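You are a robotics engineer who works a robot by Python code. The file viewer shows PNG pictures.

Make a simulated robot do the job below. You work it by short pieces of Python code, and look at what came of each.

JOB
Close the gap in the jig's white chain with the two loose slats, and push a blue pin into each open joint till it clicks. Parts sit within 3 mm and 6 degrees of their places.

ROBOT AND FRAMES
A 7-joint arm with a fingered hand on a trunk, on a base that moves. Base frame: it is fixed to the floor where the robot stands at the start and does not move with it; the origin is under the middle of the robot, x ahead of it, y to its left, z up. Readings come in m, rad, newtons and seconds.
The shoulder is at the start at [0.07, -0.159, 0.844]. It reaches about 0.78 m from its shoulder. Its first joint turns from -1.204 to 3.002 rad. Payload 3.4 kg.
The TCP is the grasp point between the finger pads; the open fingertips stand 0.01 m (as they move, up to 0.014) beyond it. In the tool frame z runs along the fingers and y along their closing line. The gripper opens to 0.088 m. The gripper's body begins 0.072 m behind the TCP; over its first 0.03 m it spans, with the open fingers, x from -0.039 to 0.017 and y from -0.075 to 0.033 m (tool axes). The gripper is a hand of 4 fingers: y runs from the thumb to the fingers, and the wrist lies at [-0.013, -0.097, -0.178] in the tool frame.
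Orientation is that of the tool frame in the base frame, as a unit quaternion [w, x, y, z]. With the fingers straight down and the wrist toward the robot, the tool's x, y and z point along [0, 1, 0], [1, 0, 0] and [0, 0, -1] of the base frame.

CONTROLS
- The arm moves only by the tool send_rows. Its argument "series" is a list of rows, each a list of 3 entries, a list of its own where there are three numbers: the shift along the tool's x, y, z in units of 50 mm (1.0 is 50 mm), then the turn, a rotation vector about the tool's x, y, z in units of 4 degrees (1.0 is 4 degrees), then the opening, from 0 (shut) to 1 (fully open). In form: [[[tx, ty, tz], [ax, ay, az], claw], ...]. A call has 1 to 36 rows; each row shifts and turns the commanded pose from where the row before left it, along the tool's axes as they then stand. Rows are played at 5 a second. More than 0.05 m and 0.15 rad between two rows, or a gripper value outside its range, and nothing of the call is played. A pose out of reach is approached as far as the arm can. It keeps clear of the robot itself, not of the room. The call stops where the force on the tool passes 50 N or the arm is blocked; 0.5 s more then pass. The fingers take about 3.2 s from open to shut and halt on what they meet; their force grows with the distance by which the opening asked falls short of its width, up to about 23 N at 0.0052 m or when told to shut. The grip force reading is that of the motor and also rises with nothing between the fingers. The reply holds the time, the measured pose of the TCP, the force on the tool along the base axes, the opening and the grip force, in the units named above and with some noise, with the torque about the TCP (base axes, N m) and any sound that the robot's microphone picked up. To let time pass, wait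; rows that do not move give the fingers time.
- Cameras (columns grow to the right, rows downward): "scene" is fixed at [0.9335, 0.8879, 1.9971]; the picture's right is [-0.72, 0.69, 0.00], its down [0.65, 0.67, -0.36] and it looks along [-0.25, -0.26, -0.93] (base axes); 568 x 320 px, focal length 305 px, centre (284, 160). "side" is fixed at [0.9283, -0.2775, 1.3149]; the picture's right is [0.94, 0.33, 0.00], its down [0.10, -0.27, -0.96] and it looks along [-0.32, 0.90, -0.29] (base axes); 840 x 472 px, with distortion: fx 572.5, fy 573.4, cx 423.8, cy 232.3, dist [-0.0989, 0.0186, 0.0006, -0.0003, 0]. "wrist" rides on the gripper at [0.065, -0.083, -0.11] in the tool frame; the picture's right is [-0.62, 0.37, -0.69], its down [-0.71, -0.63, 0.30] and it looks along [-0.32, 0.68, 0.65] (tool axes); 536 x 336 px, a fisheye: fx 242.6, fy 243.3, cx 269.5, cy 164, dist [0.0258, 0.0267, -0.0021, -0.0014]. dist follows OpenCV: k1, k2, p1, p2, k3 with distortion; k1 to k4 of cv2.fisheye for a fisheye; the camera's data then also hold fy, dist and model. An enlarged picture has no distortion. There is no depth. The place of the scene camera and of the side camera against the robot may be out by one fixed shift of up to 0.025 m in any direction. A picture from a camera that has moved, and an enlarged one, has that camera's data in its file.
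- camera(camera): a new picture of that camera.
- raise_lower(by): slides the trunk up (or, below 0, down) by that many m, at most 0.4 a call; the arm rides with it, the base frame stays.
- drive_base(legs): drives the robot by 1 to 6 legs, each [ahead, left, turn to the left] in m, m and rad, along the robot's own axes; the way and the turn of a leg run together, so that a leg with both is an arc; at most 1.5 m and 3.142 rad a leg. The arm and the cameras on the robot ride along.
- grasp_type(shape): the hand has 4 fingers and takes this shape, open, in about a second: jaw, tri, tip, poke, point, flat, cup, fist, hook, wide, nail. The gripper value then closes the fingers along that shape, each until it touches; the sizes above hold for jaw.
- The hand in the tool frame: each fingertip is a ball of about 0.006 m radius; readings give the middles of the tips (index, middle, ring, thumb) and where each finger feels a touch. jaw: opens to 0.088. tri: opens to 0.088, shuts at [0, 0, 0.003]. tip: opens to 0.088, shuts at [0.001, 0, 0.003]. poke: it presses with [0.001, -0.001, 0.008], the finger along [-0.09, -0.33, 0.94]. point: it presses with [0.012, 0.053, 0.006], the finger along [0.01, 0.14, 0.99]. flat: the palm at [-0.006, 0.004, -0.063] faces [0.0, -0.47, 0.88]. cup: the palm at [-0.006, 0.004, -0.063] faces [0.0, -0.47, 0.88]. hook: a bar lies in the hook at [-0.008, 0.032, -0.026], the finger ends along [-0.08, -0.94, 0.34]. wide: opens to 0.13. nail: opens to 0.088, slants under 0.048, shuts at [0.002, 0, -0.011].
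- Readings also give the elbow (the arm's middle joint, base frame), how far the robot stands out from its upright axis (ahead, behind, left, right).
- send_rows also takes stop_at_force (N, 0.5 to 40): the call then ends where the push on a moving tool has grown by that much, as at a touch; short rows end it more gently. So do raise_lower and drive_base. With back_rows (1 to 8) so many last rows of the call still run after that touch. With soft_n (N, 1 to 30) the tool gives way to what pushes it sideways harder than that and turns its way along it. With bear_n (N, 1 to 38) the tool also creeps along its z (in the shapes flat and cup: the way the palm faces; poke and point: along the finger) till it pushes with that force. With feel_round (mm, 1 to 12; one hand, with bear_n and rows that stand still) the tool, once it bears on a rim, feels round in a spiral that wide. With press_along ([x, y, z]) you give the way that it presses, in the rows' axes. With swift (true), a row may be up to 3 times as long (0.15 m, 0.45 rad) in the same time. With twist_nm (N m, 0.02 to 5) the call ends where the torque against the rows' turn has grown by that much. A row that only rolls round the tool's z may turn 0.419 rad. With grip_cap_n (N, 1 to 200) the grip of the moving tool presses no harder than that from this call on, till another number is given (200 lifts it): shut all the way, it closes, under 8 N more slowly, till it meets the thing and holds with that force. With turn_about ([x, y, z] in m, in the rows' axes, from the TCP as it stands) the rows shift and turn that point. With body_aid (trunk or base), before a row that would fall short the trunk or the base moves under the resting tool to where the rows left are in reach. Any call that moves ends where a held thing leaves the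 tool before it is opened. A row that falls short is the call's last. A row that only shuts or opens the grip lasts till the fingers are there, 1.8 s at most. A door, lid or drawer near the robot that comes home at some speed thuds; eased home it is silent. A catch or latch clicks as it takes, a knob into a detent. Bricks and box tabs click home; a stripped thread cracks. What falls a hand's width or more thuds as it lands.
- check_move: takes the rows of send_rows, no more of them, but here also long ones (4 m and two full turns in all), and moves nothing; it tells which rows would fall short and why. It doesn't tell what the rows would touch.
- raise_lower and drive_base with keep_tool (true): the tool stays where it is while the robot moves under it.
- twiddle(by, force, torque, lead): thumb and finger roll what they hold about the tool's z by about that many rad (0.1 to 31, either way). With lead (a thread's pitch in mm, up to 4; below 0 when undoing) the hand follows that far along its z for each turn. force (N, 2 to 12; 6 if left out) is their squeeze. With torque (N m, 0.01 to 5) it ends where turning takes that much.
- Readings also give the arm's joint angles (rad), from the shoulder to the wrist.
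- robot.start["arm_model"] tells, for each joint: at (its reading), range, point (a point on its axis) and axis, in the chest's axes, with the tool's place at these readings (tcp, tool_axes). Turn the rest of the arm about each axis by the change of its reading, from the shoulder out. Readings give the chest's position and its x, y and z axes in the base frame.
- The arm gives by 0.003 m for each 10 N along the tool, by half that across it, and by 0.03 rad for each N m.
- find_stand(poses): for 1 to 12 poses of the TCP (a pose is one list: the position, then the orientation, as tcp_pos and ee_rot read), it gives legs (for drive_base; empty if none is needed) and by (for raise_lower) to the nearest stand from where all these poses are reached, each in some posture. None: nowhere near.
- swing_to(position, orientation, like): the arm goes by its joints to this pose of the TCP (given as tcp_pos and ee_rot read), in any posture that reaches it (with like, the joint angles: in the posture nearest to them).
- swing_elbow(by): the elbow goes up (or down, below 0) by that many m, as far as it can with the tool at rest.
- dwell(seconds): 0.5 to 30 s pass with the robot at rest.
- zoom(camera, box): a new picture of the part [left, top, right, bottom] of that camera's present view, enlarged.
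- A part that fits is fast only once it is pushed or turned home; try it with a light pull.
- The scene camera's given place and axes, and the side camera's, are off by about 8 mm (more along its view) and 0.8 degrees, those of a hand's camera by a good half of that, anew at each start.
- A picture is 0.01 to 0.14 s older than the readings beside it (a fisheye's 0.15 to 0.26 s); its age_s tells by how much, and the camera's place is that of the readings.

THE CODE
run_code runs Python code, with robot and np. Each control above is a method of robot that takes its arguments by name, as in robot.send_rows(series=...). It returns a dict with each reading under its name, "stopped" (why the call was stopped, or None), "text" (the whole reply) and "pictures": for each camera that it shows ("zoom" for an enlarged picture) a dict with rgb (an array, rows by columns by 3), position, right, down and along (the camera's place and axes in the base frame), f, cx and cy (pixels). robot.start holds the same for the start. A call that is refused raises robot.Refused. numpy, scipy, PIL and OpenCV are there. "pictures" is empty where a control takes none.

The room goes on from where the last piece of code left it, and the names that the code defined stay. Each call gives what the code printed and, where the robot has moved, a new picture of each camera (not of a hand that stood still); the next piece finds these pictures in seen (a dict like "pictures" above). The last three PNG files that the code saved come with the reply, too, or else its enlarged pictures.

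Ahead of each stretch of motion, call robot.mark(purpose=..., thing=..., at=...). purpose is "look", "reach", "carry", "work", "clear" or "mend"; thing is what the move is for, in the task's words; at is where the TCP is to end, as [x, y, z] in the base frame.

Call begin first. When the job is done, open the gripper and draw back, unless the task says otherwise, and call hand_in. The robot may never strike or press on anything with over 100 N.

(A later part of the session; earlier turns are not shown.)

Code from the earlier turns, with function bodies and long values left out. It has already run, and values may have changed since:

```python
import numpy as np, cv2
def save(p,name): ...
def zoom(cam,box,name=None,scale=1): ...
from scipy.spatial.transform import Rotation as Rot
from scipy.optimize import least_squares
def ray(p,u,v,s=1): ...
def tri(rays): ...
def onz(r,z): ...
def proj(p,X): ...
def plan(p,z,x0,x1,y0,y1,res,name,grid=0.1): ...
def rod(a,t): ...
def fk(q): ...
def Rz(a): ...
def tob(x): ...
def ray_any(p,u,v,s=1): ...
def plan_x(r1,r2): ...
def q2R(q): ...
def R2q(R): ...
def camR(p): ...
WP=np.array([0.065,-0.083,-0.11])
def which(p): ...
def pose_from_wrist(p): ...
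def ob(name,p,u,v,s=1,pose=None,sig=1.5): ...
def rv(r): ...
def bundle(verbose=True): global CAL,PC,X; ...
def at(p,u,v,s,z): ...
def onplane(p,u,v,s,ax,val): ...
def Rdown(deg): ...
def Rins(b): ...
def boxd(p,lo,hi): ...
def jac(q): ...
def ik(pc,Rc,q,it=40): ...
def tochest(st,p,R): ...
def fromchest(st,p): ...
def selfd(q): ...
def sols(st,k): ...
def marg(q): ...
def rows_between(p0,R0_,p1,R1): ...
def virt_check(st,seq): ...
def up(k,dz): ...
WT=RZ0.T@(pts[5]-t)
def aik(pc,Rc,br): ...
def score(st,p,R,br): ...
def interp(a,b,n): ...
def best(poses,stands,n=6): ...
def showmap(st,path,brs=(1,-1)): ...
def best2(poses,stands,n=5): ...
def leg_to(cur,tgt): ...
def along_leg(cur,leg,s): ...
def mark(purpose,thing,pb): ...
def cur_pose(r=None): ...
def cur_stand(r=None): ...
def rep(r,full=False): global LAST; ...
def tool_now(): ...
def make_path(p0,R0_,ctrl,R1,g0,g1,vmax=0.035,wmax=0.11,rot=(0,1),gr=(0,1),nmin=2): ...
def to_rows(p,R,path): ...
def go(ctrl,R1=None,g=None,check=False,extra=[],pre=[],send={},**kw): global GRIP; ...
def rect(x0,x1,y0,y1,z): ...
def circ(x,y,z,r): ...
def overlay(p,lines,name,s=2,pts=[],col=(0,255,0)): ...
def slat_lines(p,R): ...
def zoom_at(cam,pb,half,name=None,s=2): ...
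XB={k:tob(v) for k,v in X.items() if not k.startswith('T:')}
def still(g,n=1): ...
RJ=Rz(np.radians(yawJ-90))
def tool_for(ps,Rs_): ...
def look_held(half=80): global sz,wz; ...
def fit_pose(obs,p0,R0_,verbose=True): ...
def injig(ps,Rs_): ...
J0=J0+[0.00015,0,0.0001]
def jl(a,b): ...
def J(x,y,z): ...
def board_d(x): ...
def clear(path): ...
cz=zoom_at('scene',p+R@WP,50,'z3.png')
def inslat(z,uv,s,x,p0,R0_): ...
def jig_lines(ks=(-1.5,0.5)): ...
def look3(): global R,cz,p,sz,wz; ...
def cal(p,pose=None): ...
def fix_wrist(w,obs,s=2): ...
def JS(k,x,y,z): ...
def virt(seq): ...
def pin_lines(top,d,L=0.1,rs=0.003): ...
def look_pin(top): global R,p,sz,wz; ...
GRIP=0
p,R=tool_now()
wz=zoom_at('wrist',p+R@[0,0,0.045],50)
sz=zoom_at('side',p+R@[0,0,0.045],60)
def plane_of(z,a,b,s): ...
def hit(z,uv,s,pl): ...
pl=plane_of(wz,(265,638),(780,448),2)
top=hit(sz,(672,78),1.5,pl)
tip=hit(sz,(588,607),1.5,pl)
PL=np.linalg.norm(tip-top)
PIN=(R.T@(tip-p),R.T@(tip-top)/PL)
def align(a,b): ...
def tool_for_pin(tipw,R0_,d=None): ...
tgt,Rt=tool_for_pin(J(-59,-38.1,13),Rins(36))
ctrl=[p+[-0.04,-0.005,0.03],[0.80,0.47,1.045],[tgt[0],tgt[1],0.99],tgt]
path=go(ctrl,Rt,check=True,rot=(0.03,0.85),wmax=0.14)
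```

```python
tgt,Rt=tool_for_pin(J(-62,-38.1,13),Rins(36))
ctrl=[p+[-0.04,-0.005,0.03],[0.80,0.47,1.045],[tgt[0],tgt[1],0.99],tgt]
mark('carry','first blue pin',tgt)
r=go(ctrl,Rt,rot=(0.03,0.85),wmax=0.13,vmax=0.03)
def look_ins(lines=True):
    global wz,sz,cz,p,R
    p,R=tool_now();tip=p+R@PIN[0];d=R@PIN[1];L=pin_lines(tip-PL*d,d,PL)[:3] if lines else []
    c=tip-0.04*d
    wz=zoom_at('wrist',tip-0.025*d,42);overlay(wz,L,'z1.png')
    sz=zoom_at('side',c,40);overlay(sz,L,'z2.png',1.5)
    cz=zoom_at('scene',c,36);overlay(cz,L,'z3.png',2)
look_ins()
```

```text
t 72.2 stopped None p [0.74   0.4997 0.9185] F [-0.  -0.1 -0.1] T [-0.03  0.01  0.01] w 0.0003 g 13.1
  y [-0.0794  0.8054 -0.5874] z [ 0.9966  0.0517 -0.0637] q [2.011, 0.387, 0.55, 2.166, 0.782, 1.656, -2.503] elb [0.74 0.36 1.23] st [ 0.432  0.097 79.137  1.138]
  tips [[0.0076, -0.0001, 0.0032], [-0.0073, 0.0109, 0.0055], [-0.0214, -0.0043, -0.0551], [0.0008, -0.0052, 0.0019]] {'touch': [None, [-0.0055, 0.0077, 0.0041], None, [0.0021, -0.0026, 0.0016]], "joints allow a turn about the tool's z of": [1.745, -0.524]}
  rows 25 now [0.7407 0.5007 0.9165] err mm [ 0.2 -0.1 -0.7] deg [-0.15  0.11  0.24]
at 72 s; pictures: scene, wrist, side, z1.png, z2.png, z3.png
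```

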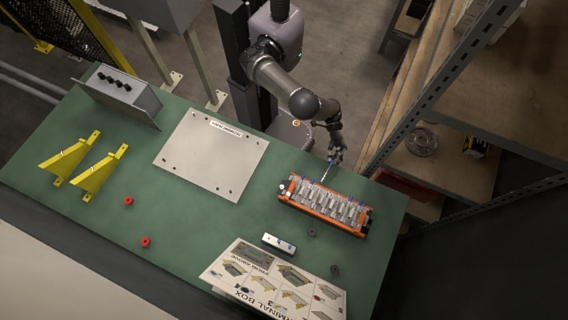

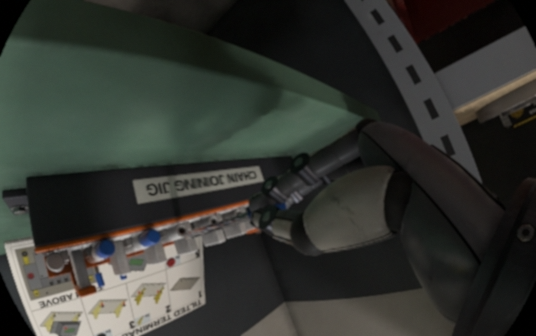

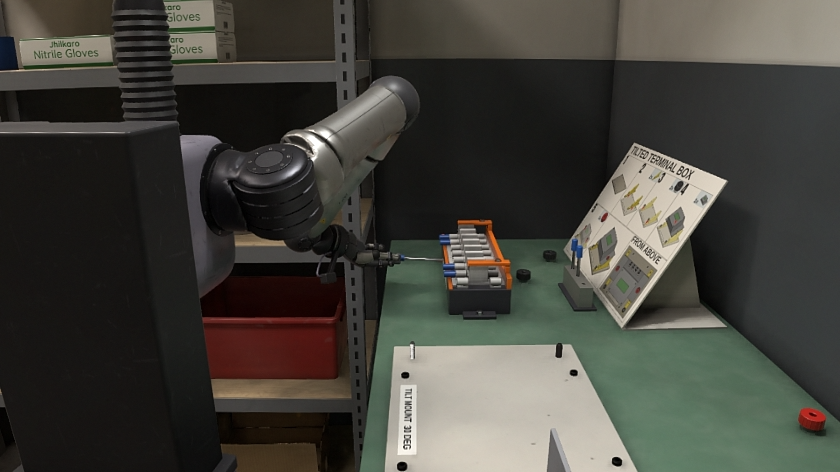

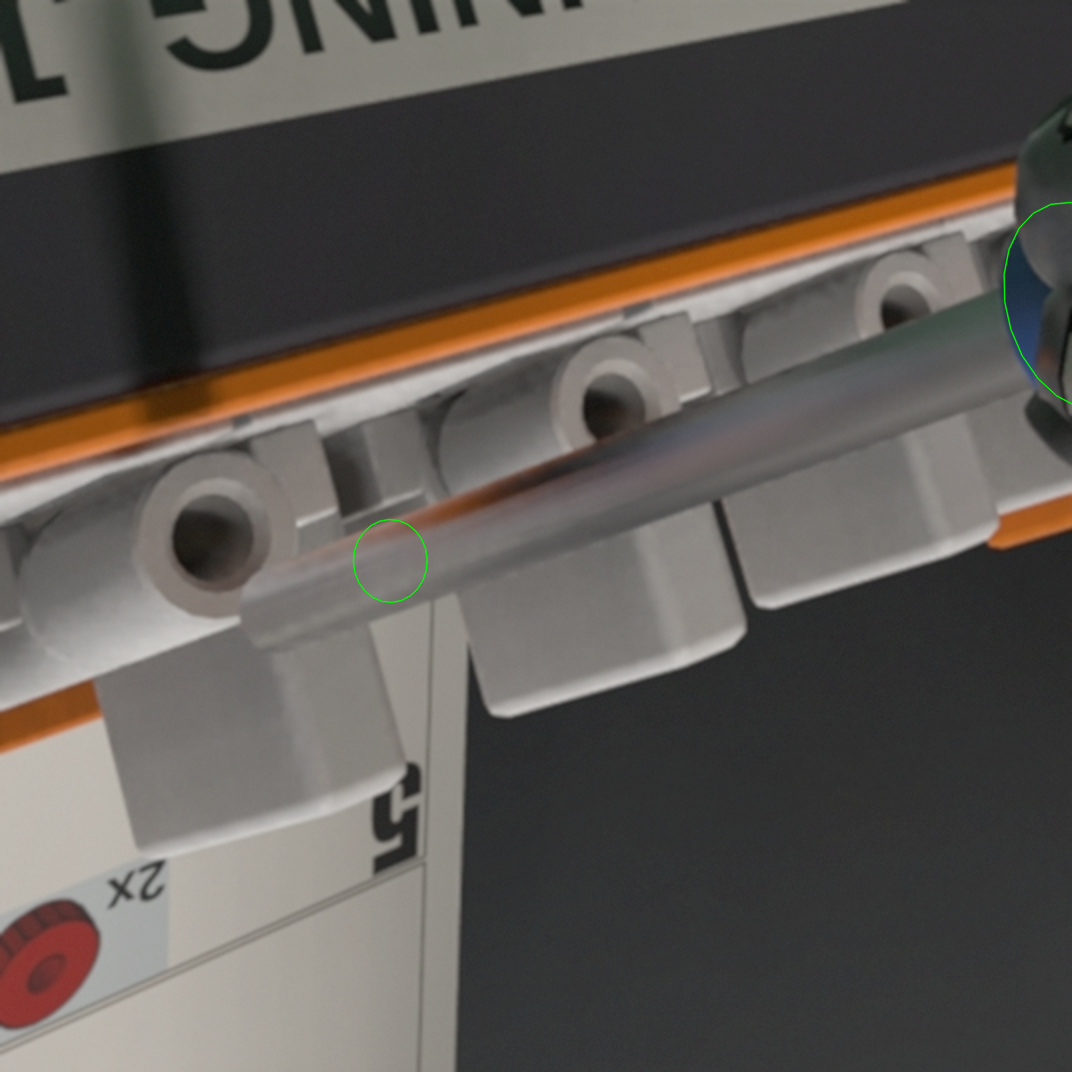

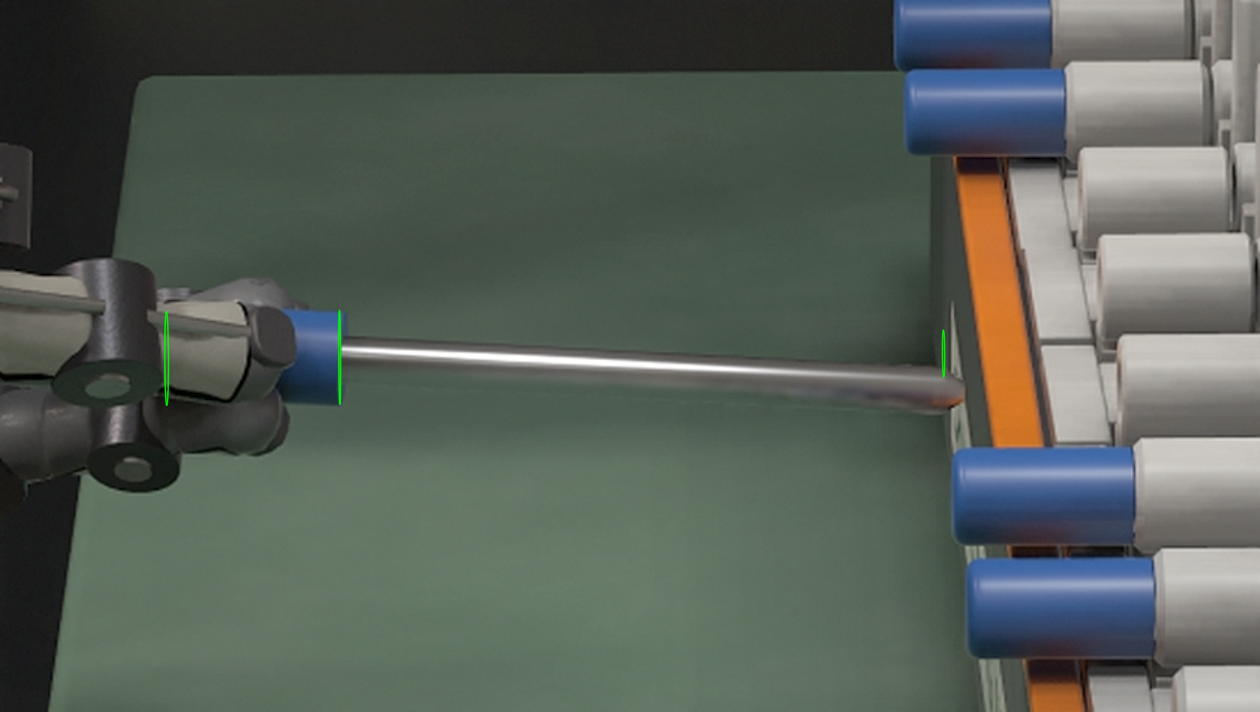

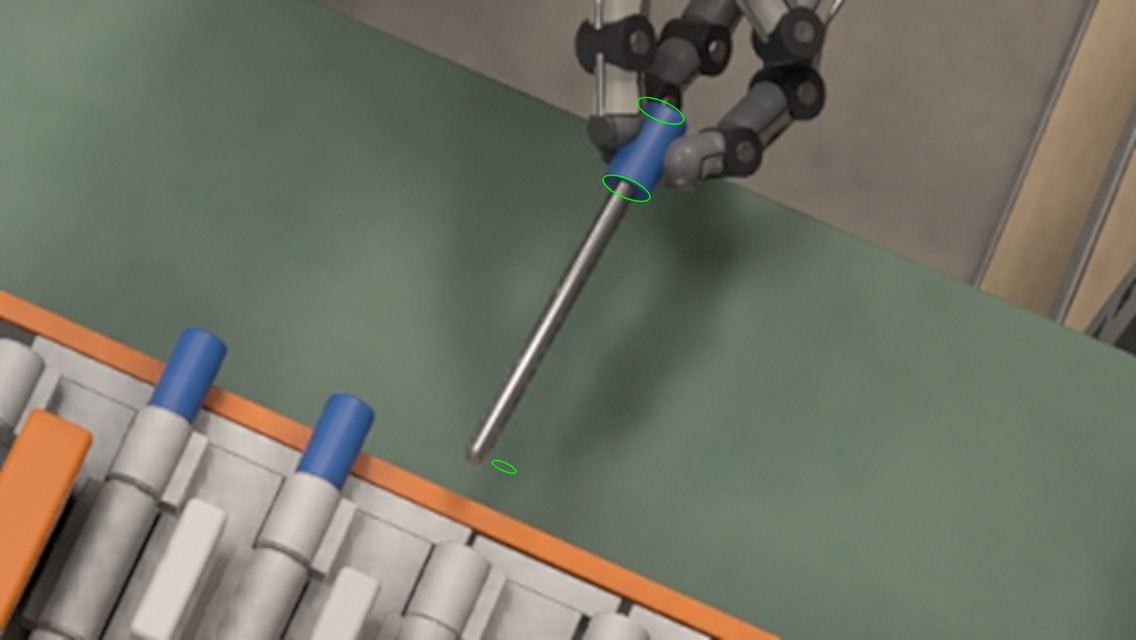

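```python
def jig(x): return RJ.T@(np.array(x)-J0)*1000
def meas_pin(s1,s2,c1,c2):
    global PIN,PL
    pl=plane_of(cz,c1,c2,2);a=hit(sz,s1,1.5,pl);tip=hit(sz,s2,1.5,pl);d=(tip-a)/np.linalg.norm(tip-a)
    PIN=(R.T@(tip-p),R.T@d);dj=RJ.T@d
    print('neck',jig(a).round(2),'tip',jig(tip).round(2),'len',np.linalg.norm(tip-a),'yaw,pitch',np.degrees(dj[1:]).round(2),'in tool',PIN)
    return tip,d
tip,d=meas_pin((344,360),(964,391),(624,190),(477,454));PL=0.1015
for k,(y,uv) in enumerate([(-38.0,(216,534)),(1.5,(616,402)),(38.1,(905,308))]): print(proj(cal(wz),J(-39.7,y,7.2))*2-uv)
print(proj(cal(wz),np.array([tip-0.002*d,tip-0.06*d]))*2)
c2=zoom_at('scene',J(-40,0,7),26);overlay(c2,[jl((-70,y,7.2),(45,y,7.2)) for y in (-76.2-7,-76.2+7,-45.1,-31.1,-7,7,31.1,45.1)],'z1.png',2)
```

```text
neck [-138.16  -38.51   11.99] tip [-59.56 -45.11   9.62] len 0.07891636874341931 yaw,pitch [-4.79 -1.72] in tool (array([ 0.003 , -0.0087,  0.0938]), array([ 0.0574, -0.1338,  0.9893]))
[[11.9993 20.9441]]
[[11.1214 23.5327]]
[[11.6456 23.6574]]
[[294.1591 558.4714]
 [844.3194 378.9921]]
at 72 s; pictures: z1.png
```

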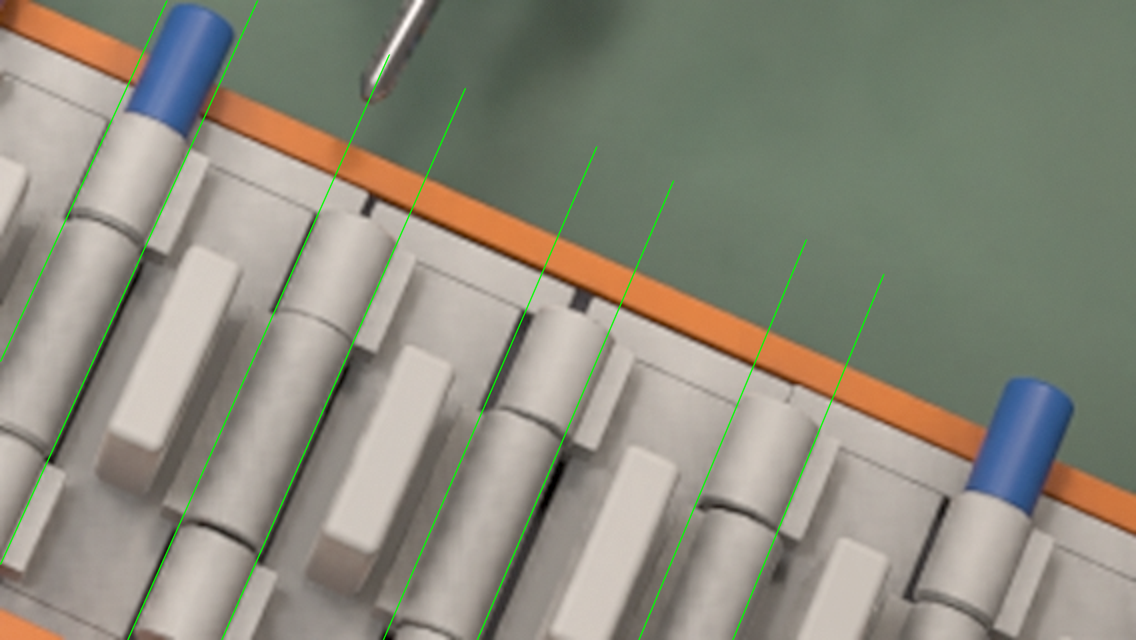

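```python
from scipy.ndimage import map_coordinates,gaussian_filter
def shaft_line(z,tip,d,s0=0.006,s1=0.07,half=0.012):
    c=cal(z);a,b=proj(c,np.array([tip-s1*d,tip-s0*d]));e=(b-a)/np.linalg.norm(b-a);n=np.array([-e[1],e[0]])
    ppm=c['f']/((tip-c['position'])@c['along']);im=z['rgb'].astype(float)
    g=gaussian_filter((im[...,0]-im[...,1])/(im.sum(2)+30),0.7)
    ts=np.linspace(0,1,40);ws=np.arange(-half*ppm,half*ppm,0.25);P_=a+ts[:,None,None]*(b-a)+ws[None,:,None]*n
    G=map_coordinates(g,[P_[...,1]-0.5,P_[...,0]-0.5],order=1,mode='nearest');bg=np.median(G);M=np.clip((G-bg)/(0.5*abs(bg)),0,1)
    k=int(0.006*ppm/0.25);cs=[]
    for row in M:
        i=np.convolve(row,np.ones(k),'same').argmax();sl=slice(max(0,i-int(k*0.75)),i+int(k*0.75));cs.append((row[sl]**2@ws[sl])/(row[sl]**2).sum())
    cs=np.array(cs);co=least_squares(lambda x:x[0]+x[1]*ts-cs,[np.median(cs),0],loss='soft_l1',f_scale=0.4).x
    return a+n*co[0],b+n*(co[0]+co[1])
def auto_pin(s0=0.008,s1=0.066,show=True):
    global wz,sz,cz,p,R,PIN
    p,R=tool_now();tip=p+R@PIN[0];d=R@PIN[1];c=tip-0.04*d
    sz=zoom_at('side',c,44);cz=zoom_at('scene',c,36)
    for it in range(2):
        a,b=shaft_line(sz,tip,d,s0,s1);pl=plane_of(cz,*shaft_line(cz,tip,d,s0,s1),1)
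        A,B=hit(sz,a,1,pl),hit(sz,b,1,pl);d=(B-A)/np.linalg.norm(B-A);tip=B+d*((tip-B)@d)
    # neck = end of blue in side view
    ss=np.arange(0.066,0.092,0.0001);uv=proj(cal(sz),tip-ss[:,None]*d+[0,0,0.001]);im=sz['rgb'].astype(float)
    bl=map_coordinates(im[...,2]-im[...,0],[uv[:,1]-0.5,uv[:,0]-0.5],order=1)>45
    if bl.any(): tip=tip-d*(ss[bl.argmax()]-0.0789)
    PIN=(R.T@(tip-p),R.T@d);dj=RJ.T@d
    print('neck',jig(tip-0.0789*d).round(2),'tip',jig(tip).round(2),'yaw,pitch',np.degrees(dj[1:]).round(2),'tool',(PIN[0]*1000).round(1),'ages',sz['age_s'],cz['age_s'])
    if show:
        L=pin_lines(tip-PL*d,d,PL);wz=zoom_at('wrist',tip-0.025*d,42);overlay(wz,L,'z1.png');overlay(sz,L,'z2.png',1.5);overlay(cz,L,'z3.png',2)
    return tip,d
auto_pin(show=False)
for i in range(3):
    r=robot.dwell(seconds=0.5);LAST=r;print(r['grasp_force'],r['fingertips'],r.get('touch'));tip,d=auto_pin(show=(i==2))
```

```text
neck [-138.8   -38.44   13.26] tip [-60.26 -45.36  10.13] yaw,pitch [-5.02 -2.27] tool [ 2.7 -9.2 93. ] ages 0.036 0.019
10.5 [[0.0064, -0.0019, 0.0019], [-0.0048, 0.0118, 0.0052], [-0.0214, -0.0043, -0.0551], [-0.0007, -0.0063, 0.0021]] [None, [-0.0028, 0.0092, 0.0047], None, [0.0002, -0.0025, 0.0021]]
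neck [-139.    -39.28   12.55] tip [-60.86 -47.76   5.65] yaw,pitch [-6.16 -5.  ] tool [ 7.7 -8.5 92.5] ages 0.046 0.029
9.8 [[0.0071, -0.0011, 0.0015], [-0.0075, 0.0104, 0.0053], [-0.0214, -0.0043, -0.0551], [0.001, -0.0074, 0.0023]] [None, [-0.0056, 0.0076, 0.004], None, [0.0004, -0.0029, 0.0017]]
neck [-138.36  -38.75   13.3 ] tip [-60.24 -44.07   3.61] yaw,pitch [-3.86 -7.03] tool [ 7.2 -4.3 93.5] ages 0.023 0.04
10.4 [[0.0066, -0.002, 0.0018], [-0.0081, 0.0095, 0.0039], [-0.0214, -0.0043, -0.0551], [-0.0001, -0.0066, 0.0018]] [None, [-0.0076, 0.0068, 0.0039], None, [0.0005, -0.0032, 0.002]]
neck [-138.71  -38.56   13.86] tip [-60.44 -43.49   5.18] yaw,pitch [-3.58 -6.3 ] tool [ 5.6 -4.7 93.2] ages 0.034 0.05
at 74 s; pictures: scene, wrist, side, z1.png, z2.png, z3.png
```

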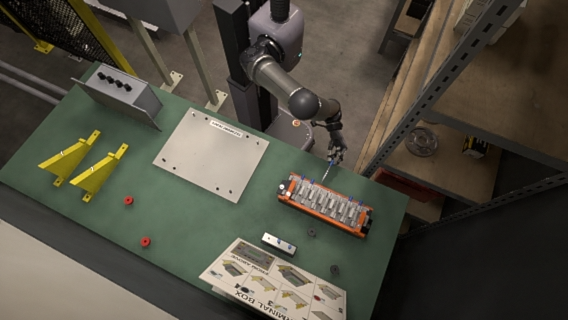

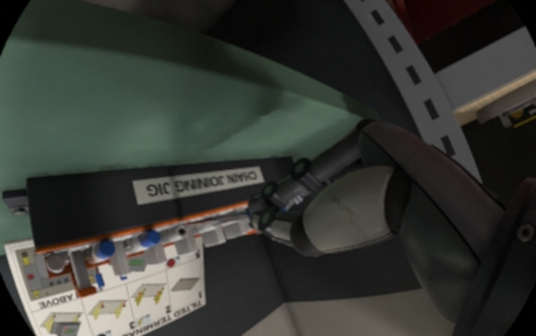

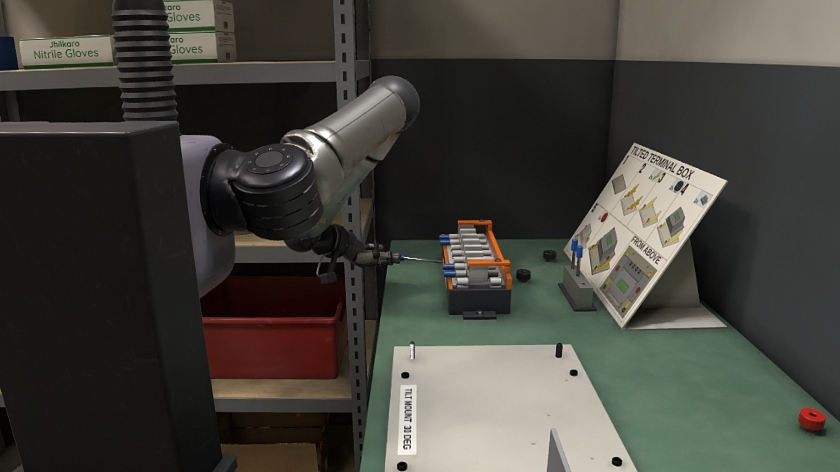

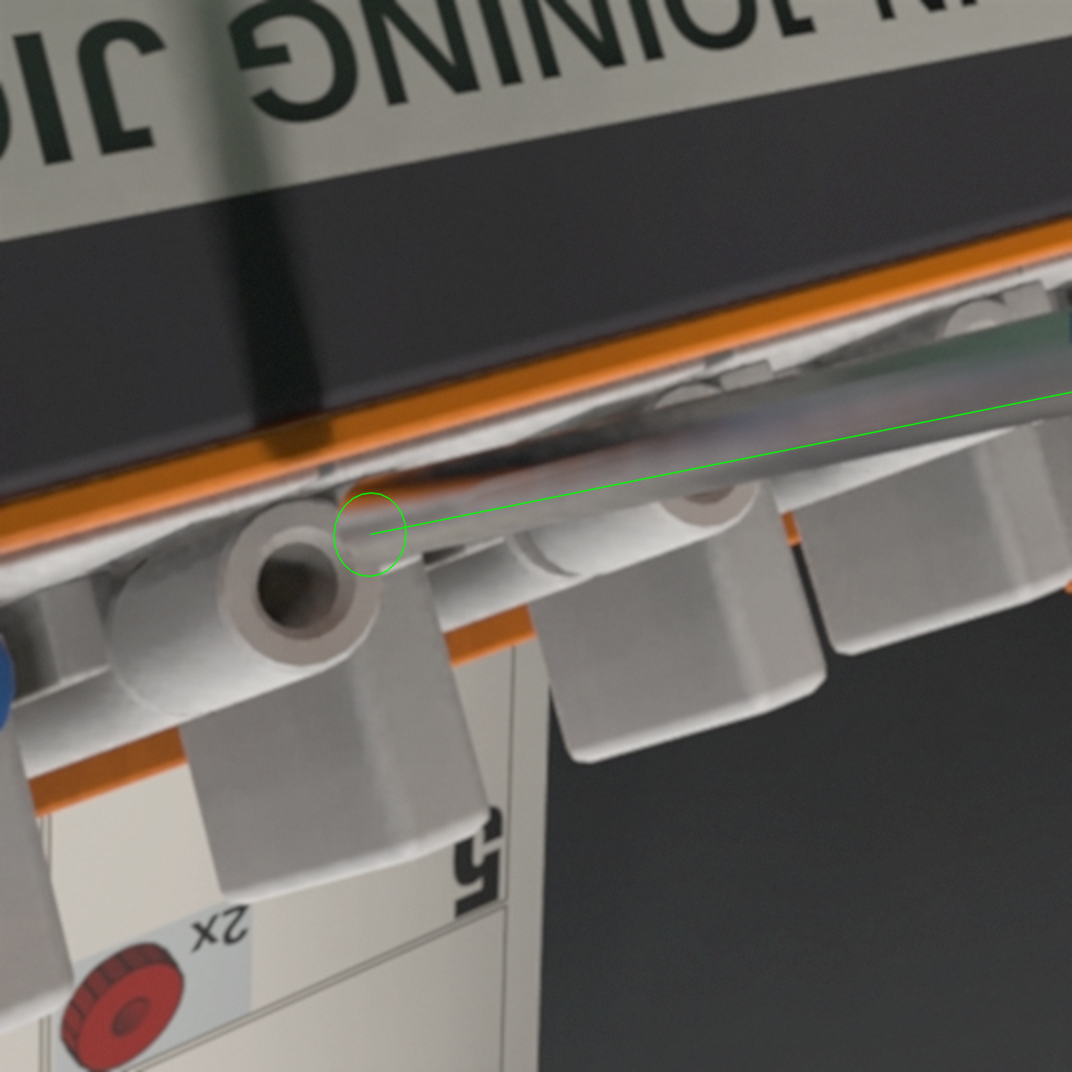

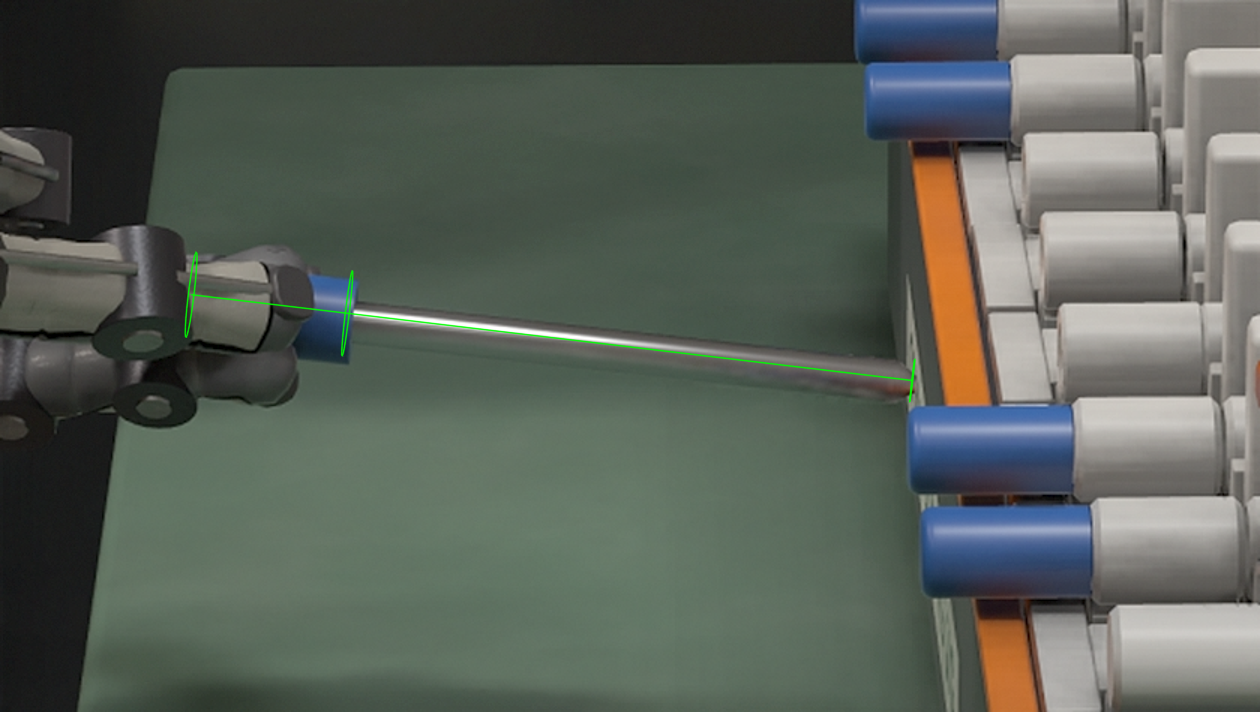

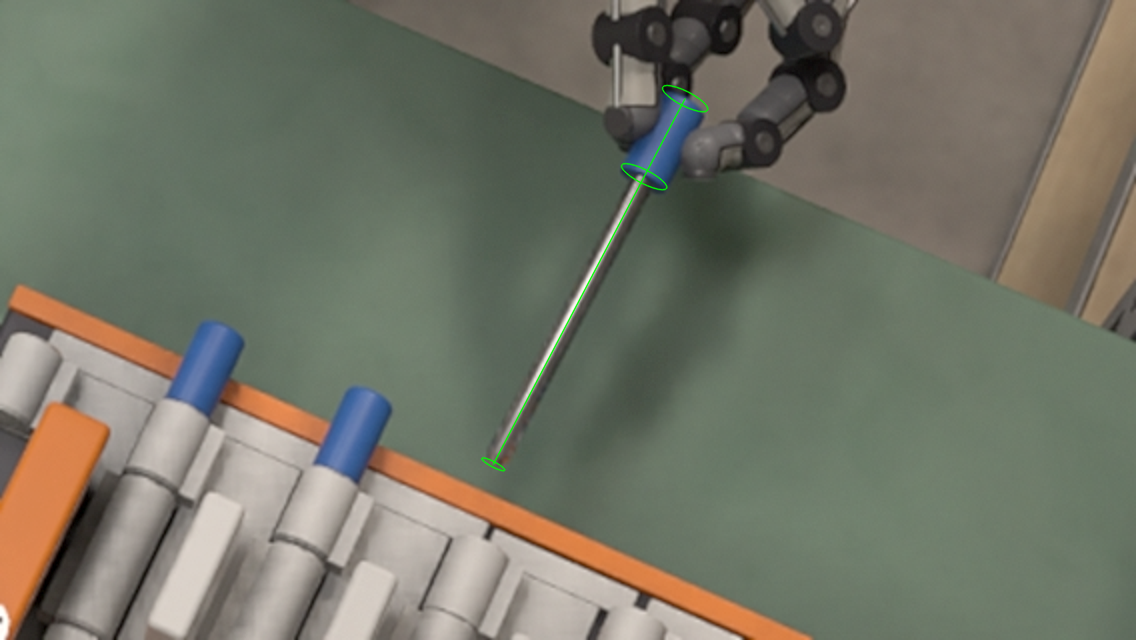

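```python
tipm=J(-60.4,-44.6,4.6);neckm=J(-138.7,-38.5,12.3);d=(tipm-neckm)/np.linalg.norm(tipm-neckm)
PIN=(R.T@(tipm-p),R.T@d);PINM=PIN
tgt,Rt=tool_for_pin(J(-44,-38.0,7.5),R)
mark('carry','first blue pin',tgt)
def go_pin(tipw,Rt,n=4,send={},via=None):
    # the pin's tip moves on a straight line
    p,R=tool_now();t0=p+R@PIN[0];rvv=Rot.from_matrix(Rt@R.T).as_rotvec();path=[]
    w=np.minimum(1,np.minimum(np.arange(1,n+1),np.arange(n,0,-1))/2.)
    for s in np.cumsum(w)/w.sum():
        RR=rv(rvv*s)@R;path.append((t0+s*(tipw-t0)-RR@PIN[0],RR,GRIP))
    return rep(robot.send_rows(series=to_rows(p,R,path),**send))
r=go_pin(J(-44,-38.0,7.5),Rt,4)
tip,d=auto_pin(s0=0.02)
```

```text
t 75.0 stopped None p [0.7571 0.4997 0.9108] F [-0.6  0.2 -0.6] T [-0.01 -0.02  0.02] w 0.0002 g 9.7
  y [-0.0825  0.7995 -0.5949] z [0.9915 0.126  0.0319] q [1.993, 0.36, 0.447, 2.175, 0.668, 1.667, -2.492] elb [0.74 0.37 1.22] st [ 0.432  0.097 79.137  1.138]
  tips [[0.0066, -0.002, 0.0018], [-0.0081, 0.0095, 0.0039], [-0.0214, -0.0043, -0.0551], [-0.0001, -0.0066, 0.0018]] {'touch': [None, [-0.0064, 0.0071, 0.0038], None, [0.0008, -0.0024, 0.0017]], "joints allow a turn about the tool's z of": [1.571, -0.524]}
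neck [-122.02  -38.04    8.75] tip [-43.14 -37.44   6.98] yaw,pitch [ 0.43 -1.28] tool [ 6.3 -4.2 95.1] ages 0.021 0.037
at 75 s; pictures: scene, wrist, side, z1.png, z2.png, z3.png
```

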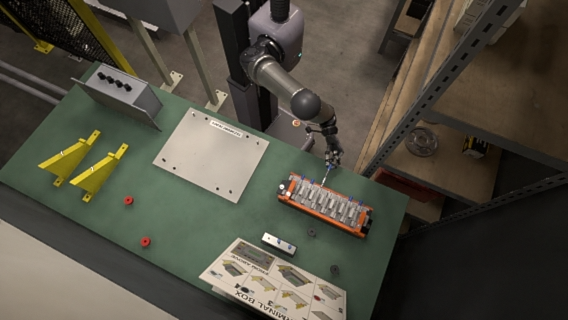

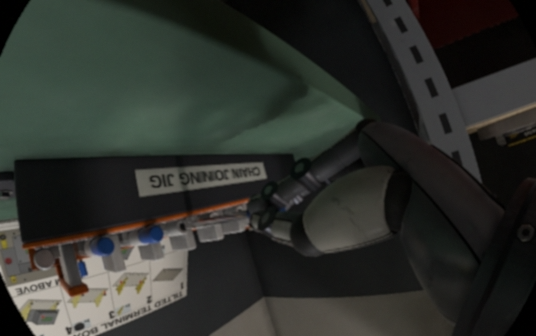

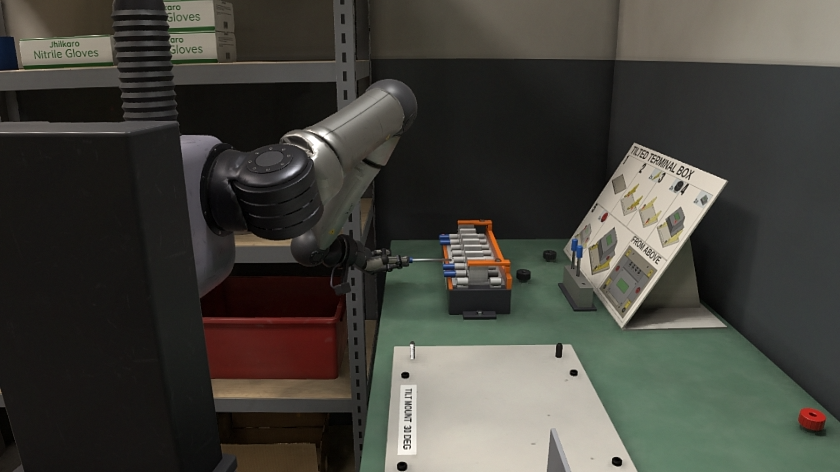

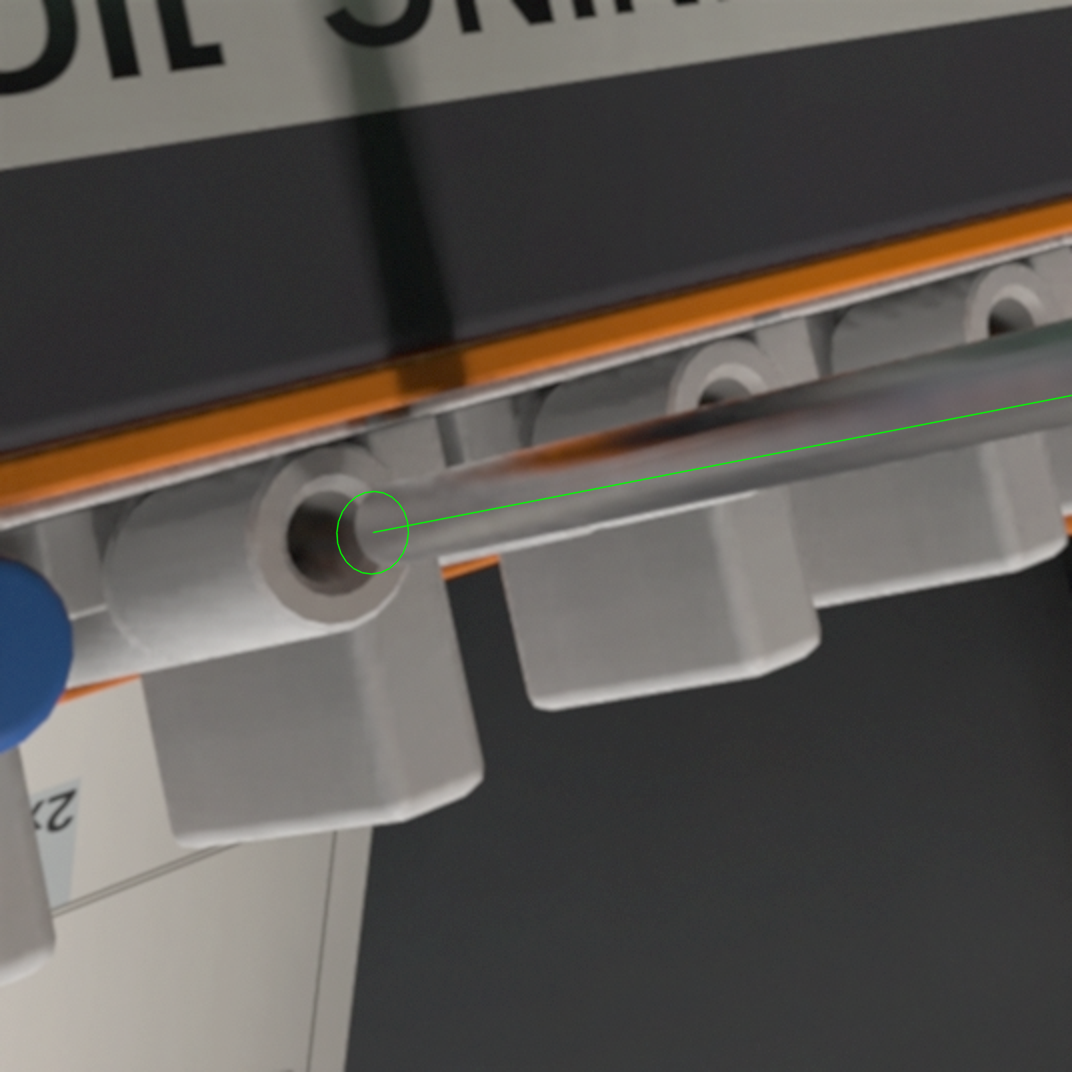

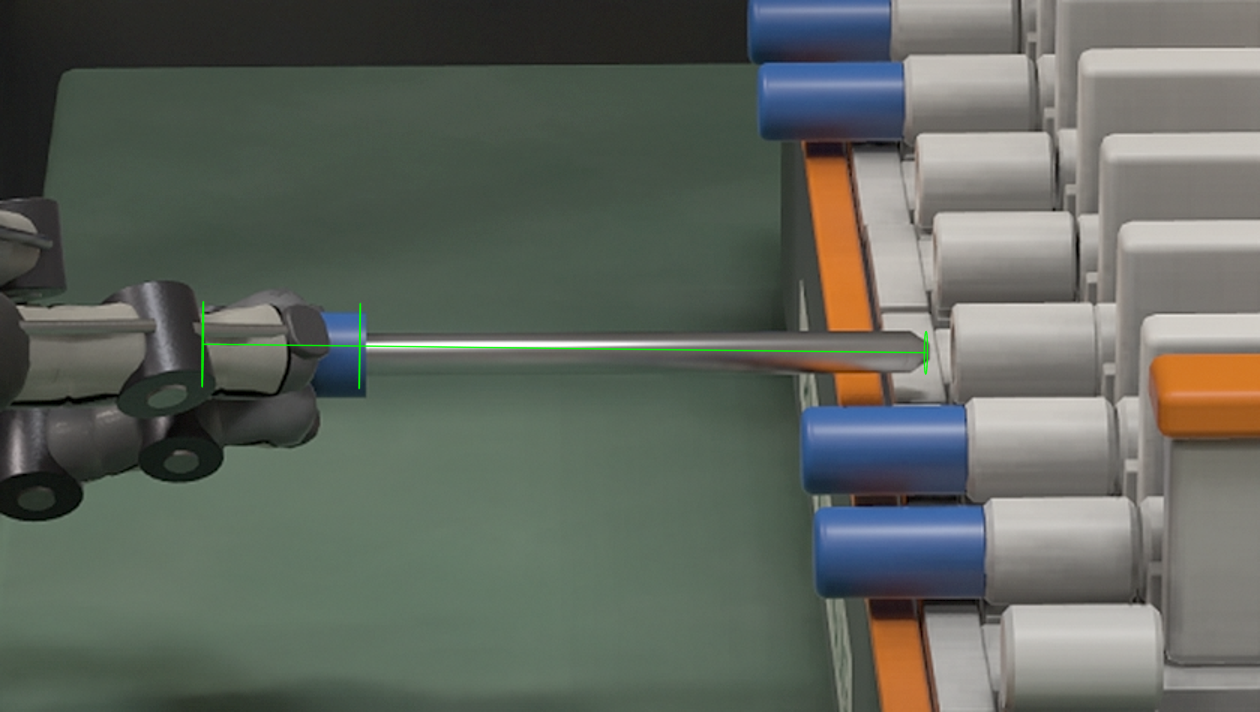

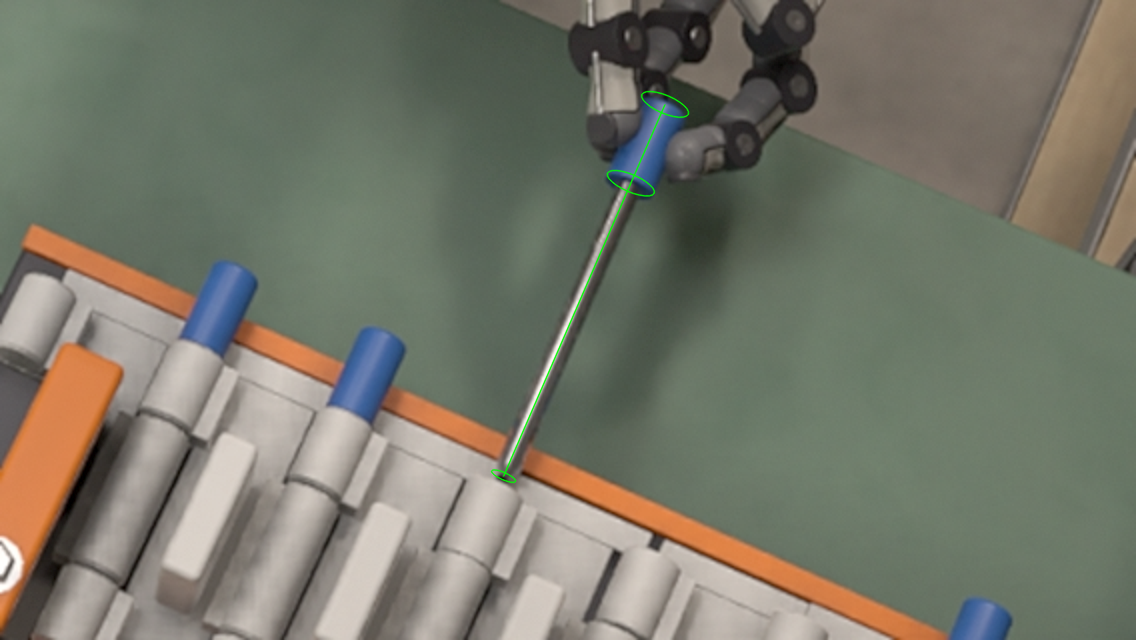

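```python
def push(dj,n,send={},g=None,lat_first=False):
    global GRIP
    p,R=tool_now();g=GRIP if g is None else g;dj=np.array(dj,float);rows=[]
    for i in range(n):
        s=dj/n if not lat_first else np.array([dj[0]/n,dj[1]*(i==0),dj[2]*(i==0)])
        rows.append([list(map(float,R.T@RJ@s/50)),[0,0,0],g])
    GRIP=g;return rep(robot.send_rows(series=rows,**send))
mark('work','first blue pin',p+RJ@[0.072,0,0])
r=push([12,-0.2,0.3],3,dict(stop_at_force=3),lat_first=True)
def look_joint(y,x=-60):
    global wz,sz,cz,p,R
    p,R=tool_now()
    wz=zoom_at('wrist',J(x+10,y,7),55);overlay(wz,[],'z1.png')
    sz=zoom_at('side',J(x,y,7),46);overlay(sz,[jl((-150,y,7.2),(-40,y,7.2))],'z2.png',1.5)
    cz=zoom_at('scene',J(x+15,y,7),44);overlay(cz,[jl((-150,y,7.2),(45,y,7.2))],'z3.png',2)
look_joint(-38.0,-75)
```

```text
t 76.1 stopped None p [0.7691 0.4977 0.9125] F [ 0.6 -0.1 -0.6] T [-0.01  0.04  0.01] w 0.0002 g 9.7
  y [-0.0825  0.7995 -0.5949] z [0.9915 0.126  0.0319] q [2.014, 0.382, 0.414, 2.182, 0.644, 1.642, -2.494] elb [0.74 0.37 1.23] st [ 0.432  0.097 79.137  1.138]
  tips [[0.0066, -0.002, 0.0018], [-0.0081, 0.0095, 0.0039], [-0.0214, -0.0043, -0.0551], [-0.0001, -0.0066, 0.0018]] {'touch': [None, [-0.0063, 0.0073, 0.004], None, [0.0014, -0.0035, 0.002]], "joints allow a turn about the tool's z of": [1.745, -0.524]}
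at 76 s; pictures: scene, wrist, side, z1.png, z2.png, z3.png
```

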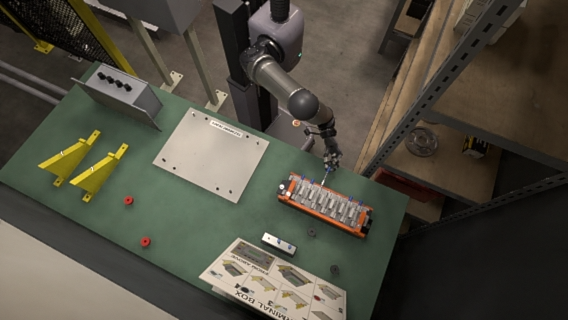

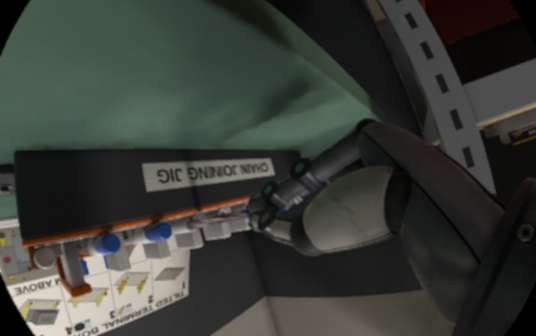

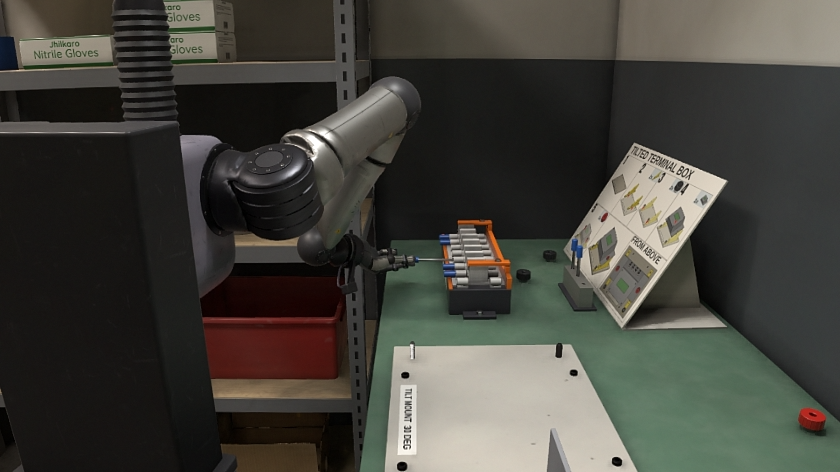

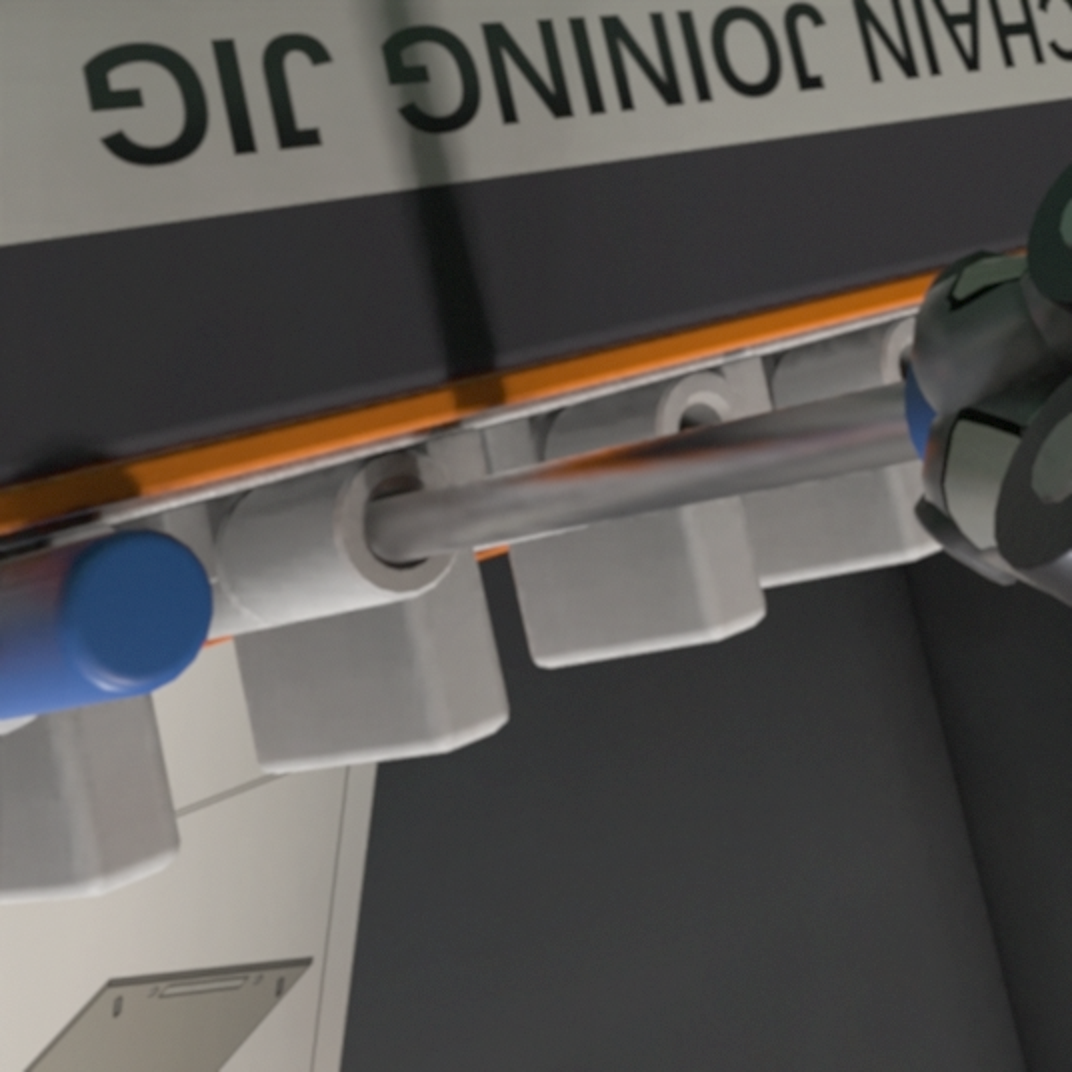

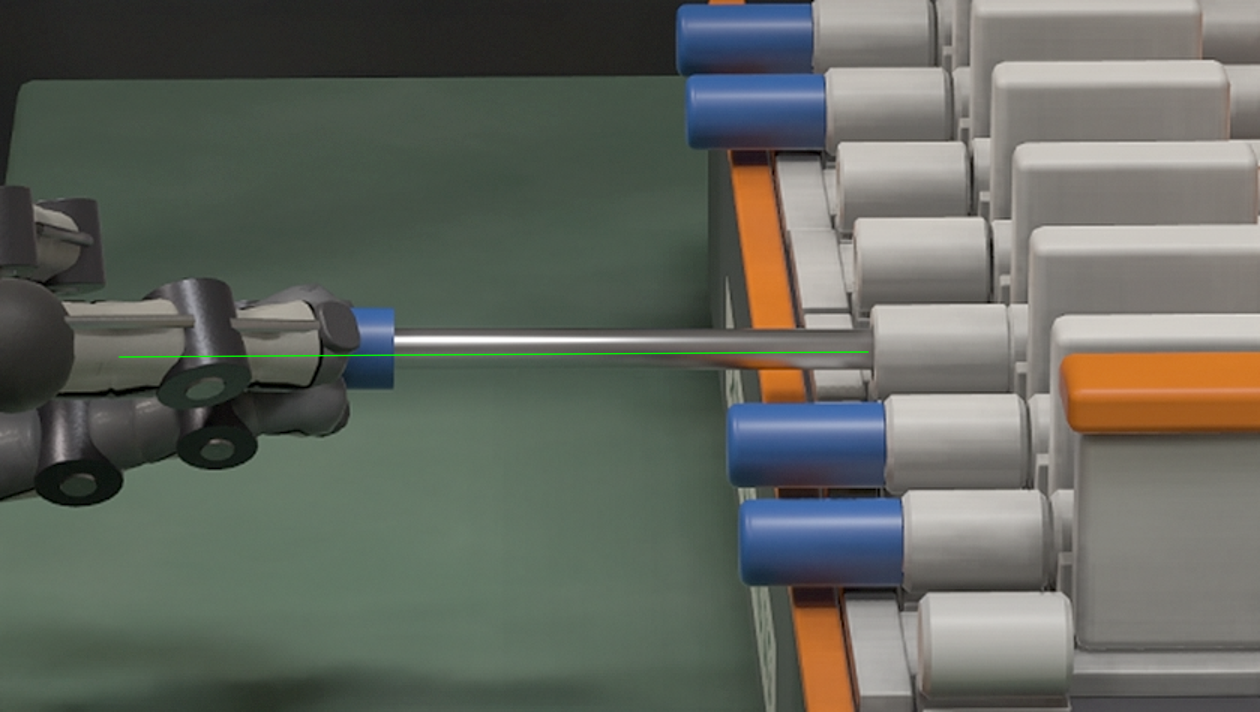

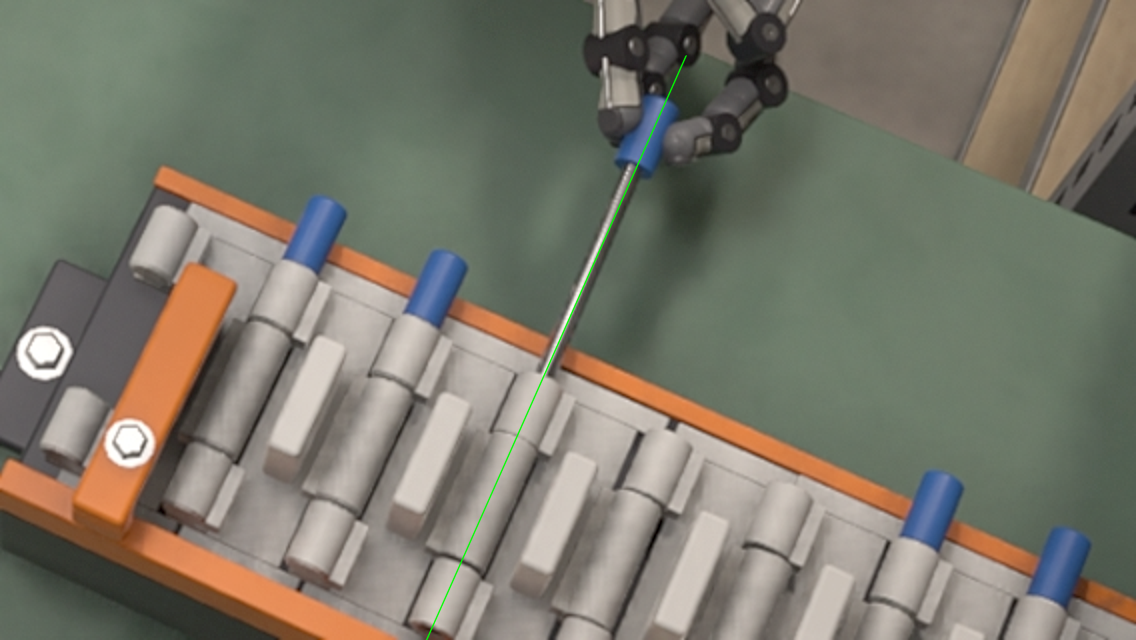

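```python
r=push([58,0.3,-0.7],12,dict(stop_at_force=5),lat_first=True)
look_joint(-38.0,-55)
```

```text
t 78.5 stopped stopped in row 10: the force on the tool changed by as much as was asked; the commanded pose now lies on the row's line, as far along as the tool got p [0.8024 0.5002 0.9122] F [-0.3  1.   0.4] T [ 0.   -0.02 -0.02] w 0.0002 g 14.1
  y [-0.0825  0.7995 -0.5949] z [0.9915 0.126  0.0319] q [2.054, 0.445, 0.328, 2.169, 0.567, 1.567, -2.506] elb [0.76 0.35 1.23] st [ 0.432  0.097 79.023  1.138]
  tips [[0.0065, -0.0018, 0.0028], [-0.0073, 0.0106, 0.0055], [-0.0214, -0.0043, -0.0551], [0.0008, -0.006, 0.0024]] {'touch': [None, [-0.0044, 0.0077, 0.0053], None, [0.0006, -0.0036, 0.0012]], "joints allow a turn about the tool's z of": [0.698, -0.524], 'stopped in row 10': "the force on the tool changed by as much as was asked; the commanded pose now lies on the row's line, as far along as the tool got"}
at 78 s; pictures: scene, wrist, side, z1.png, z2.png, z3.png
```

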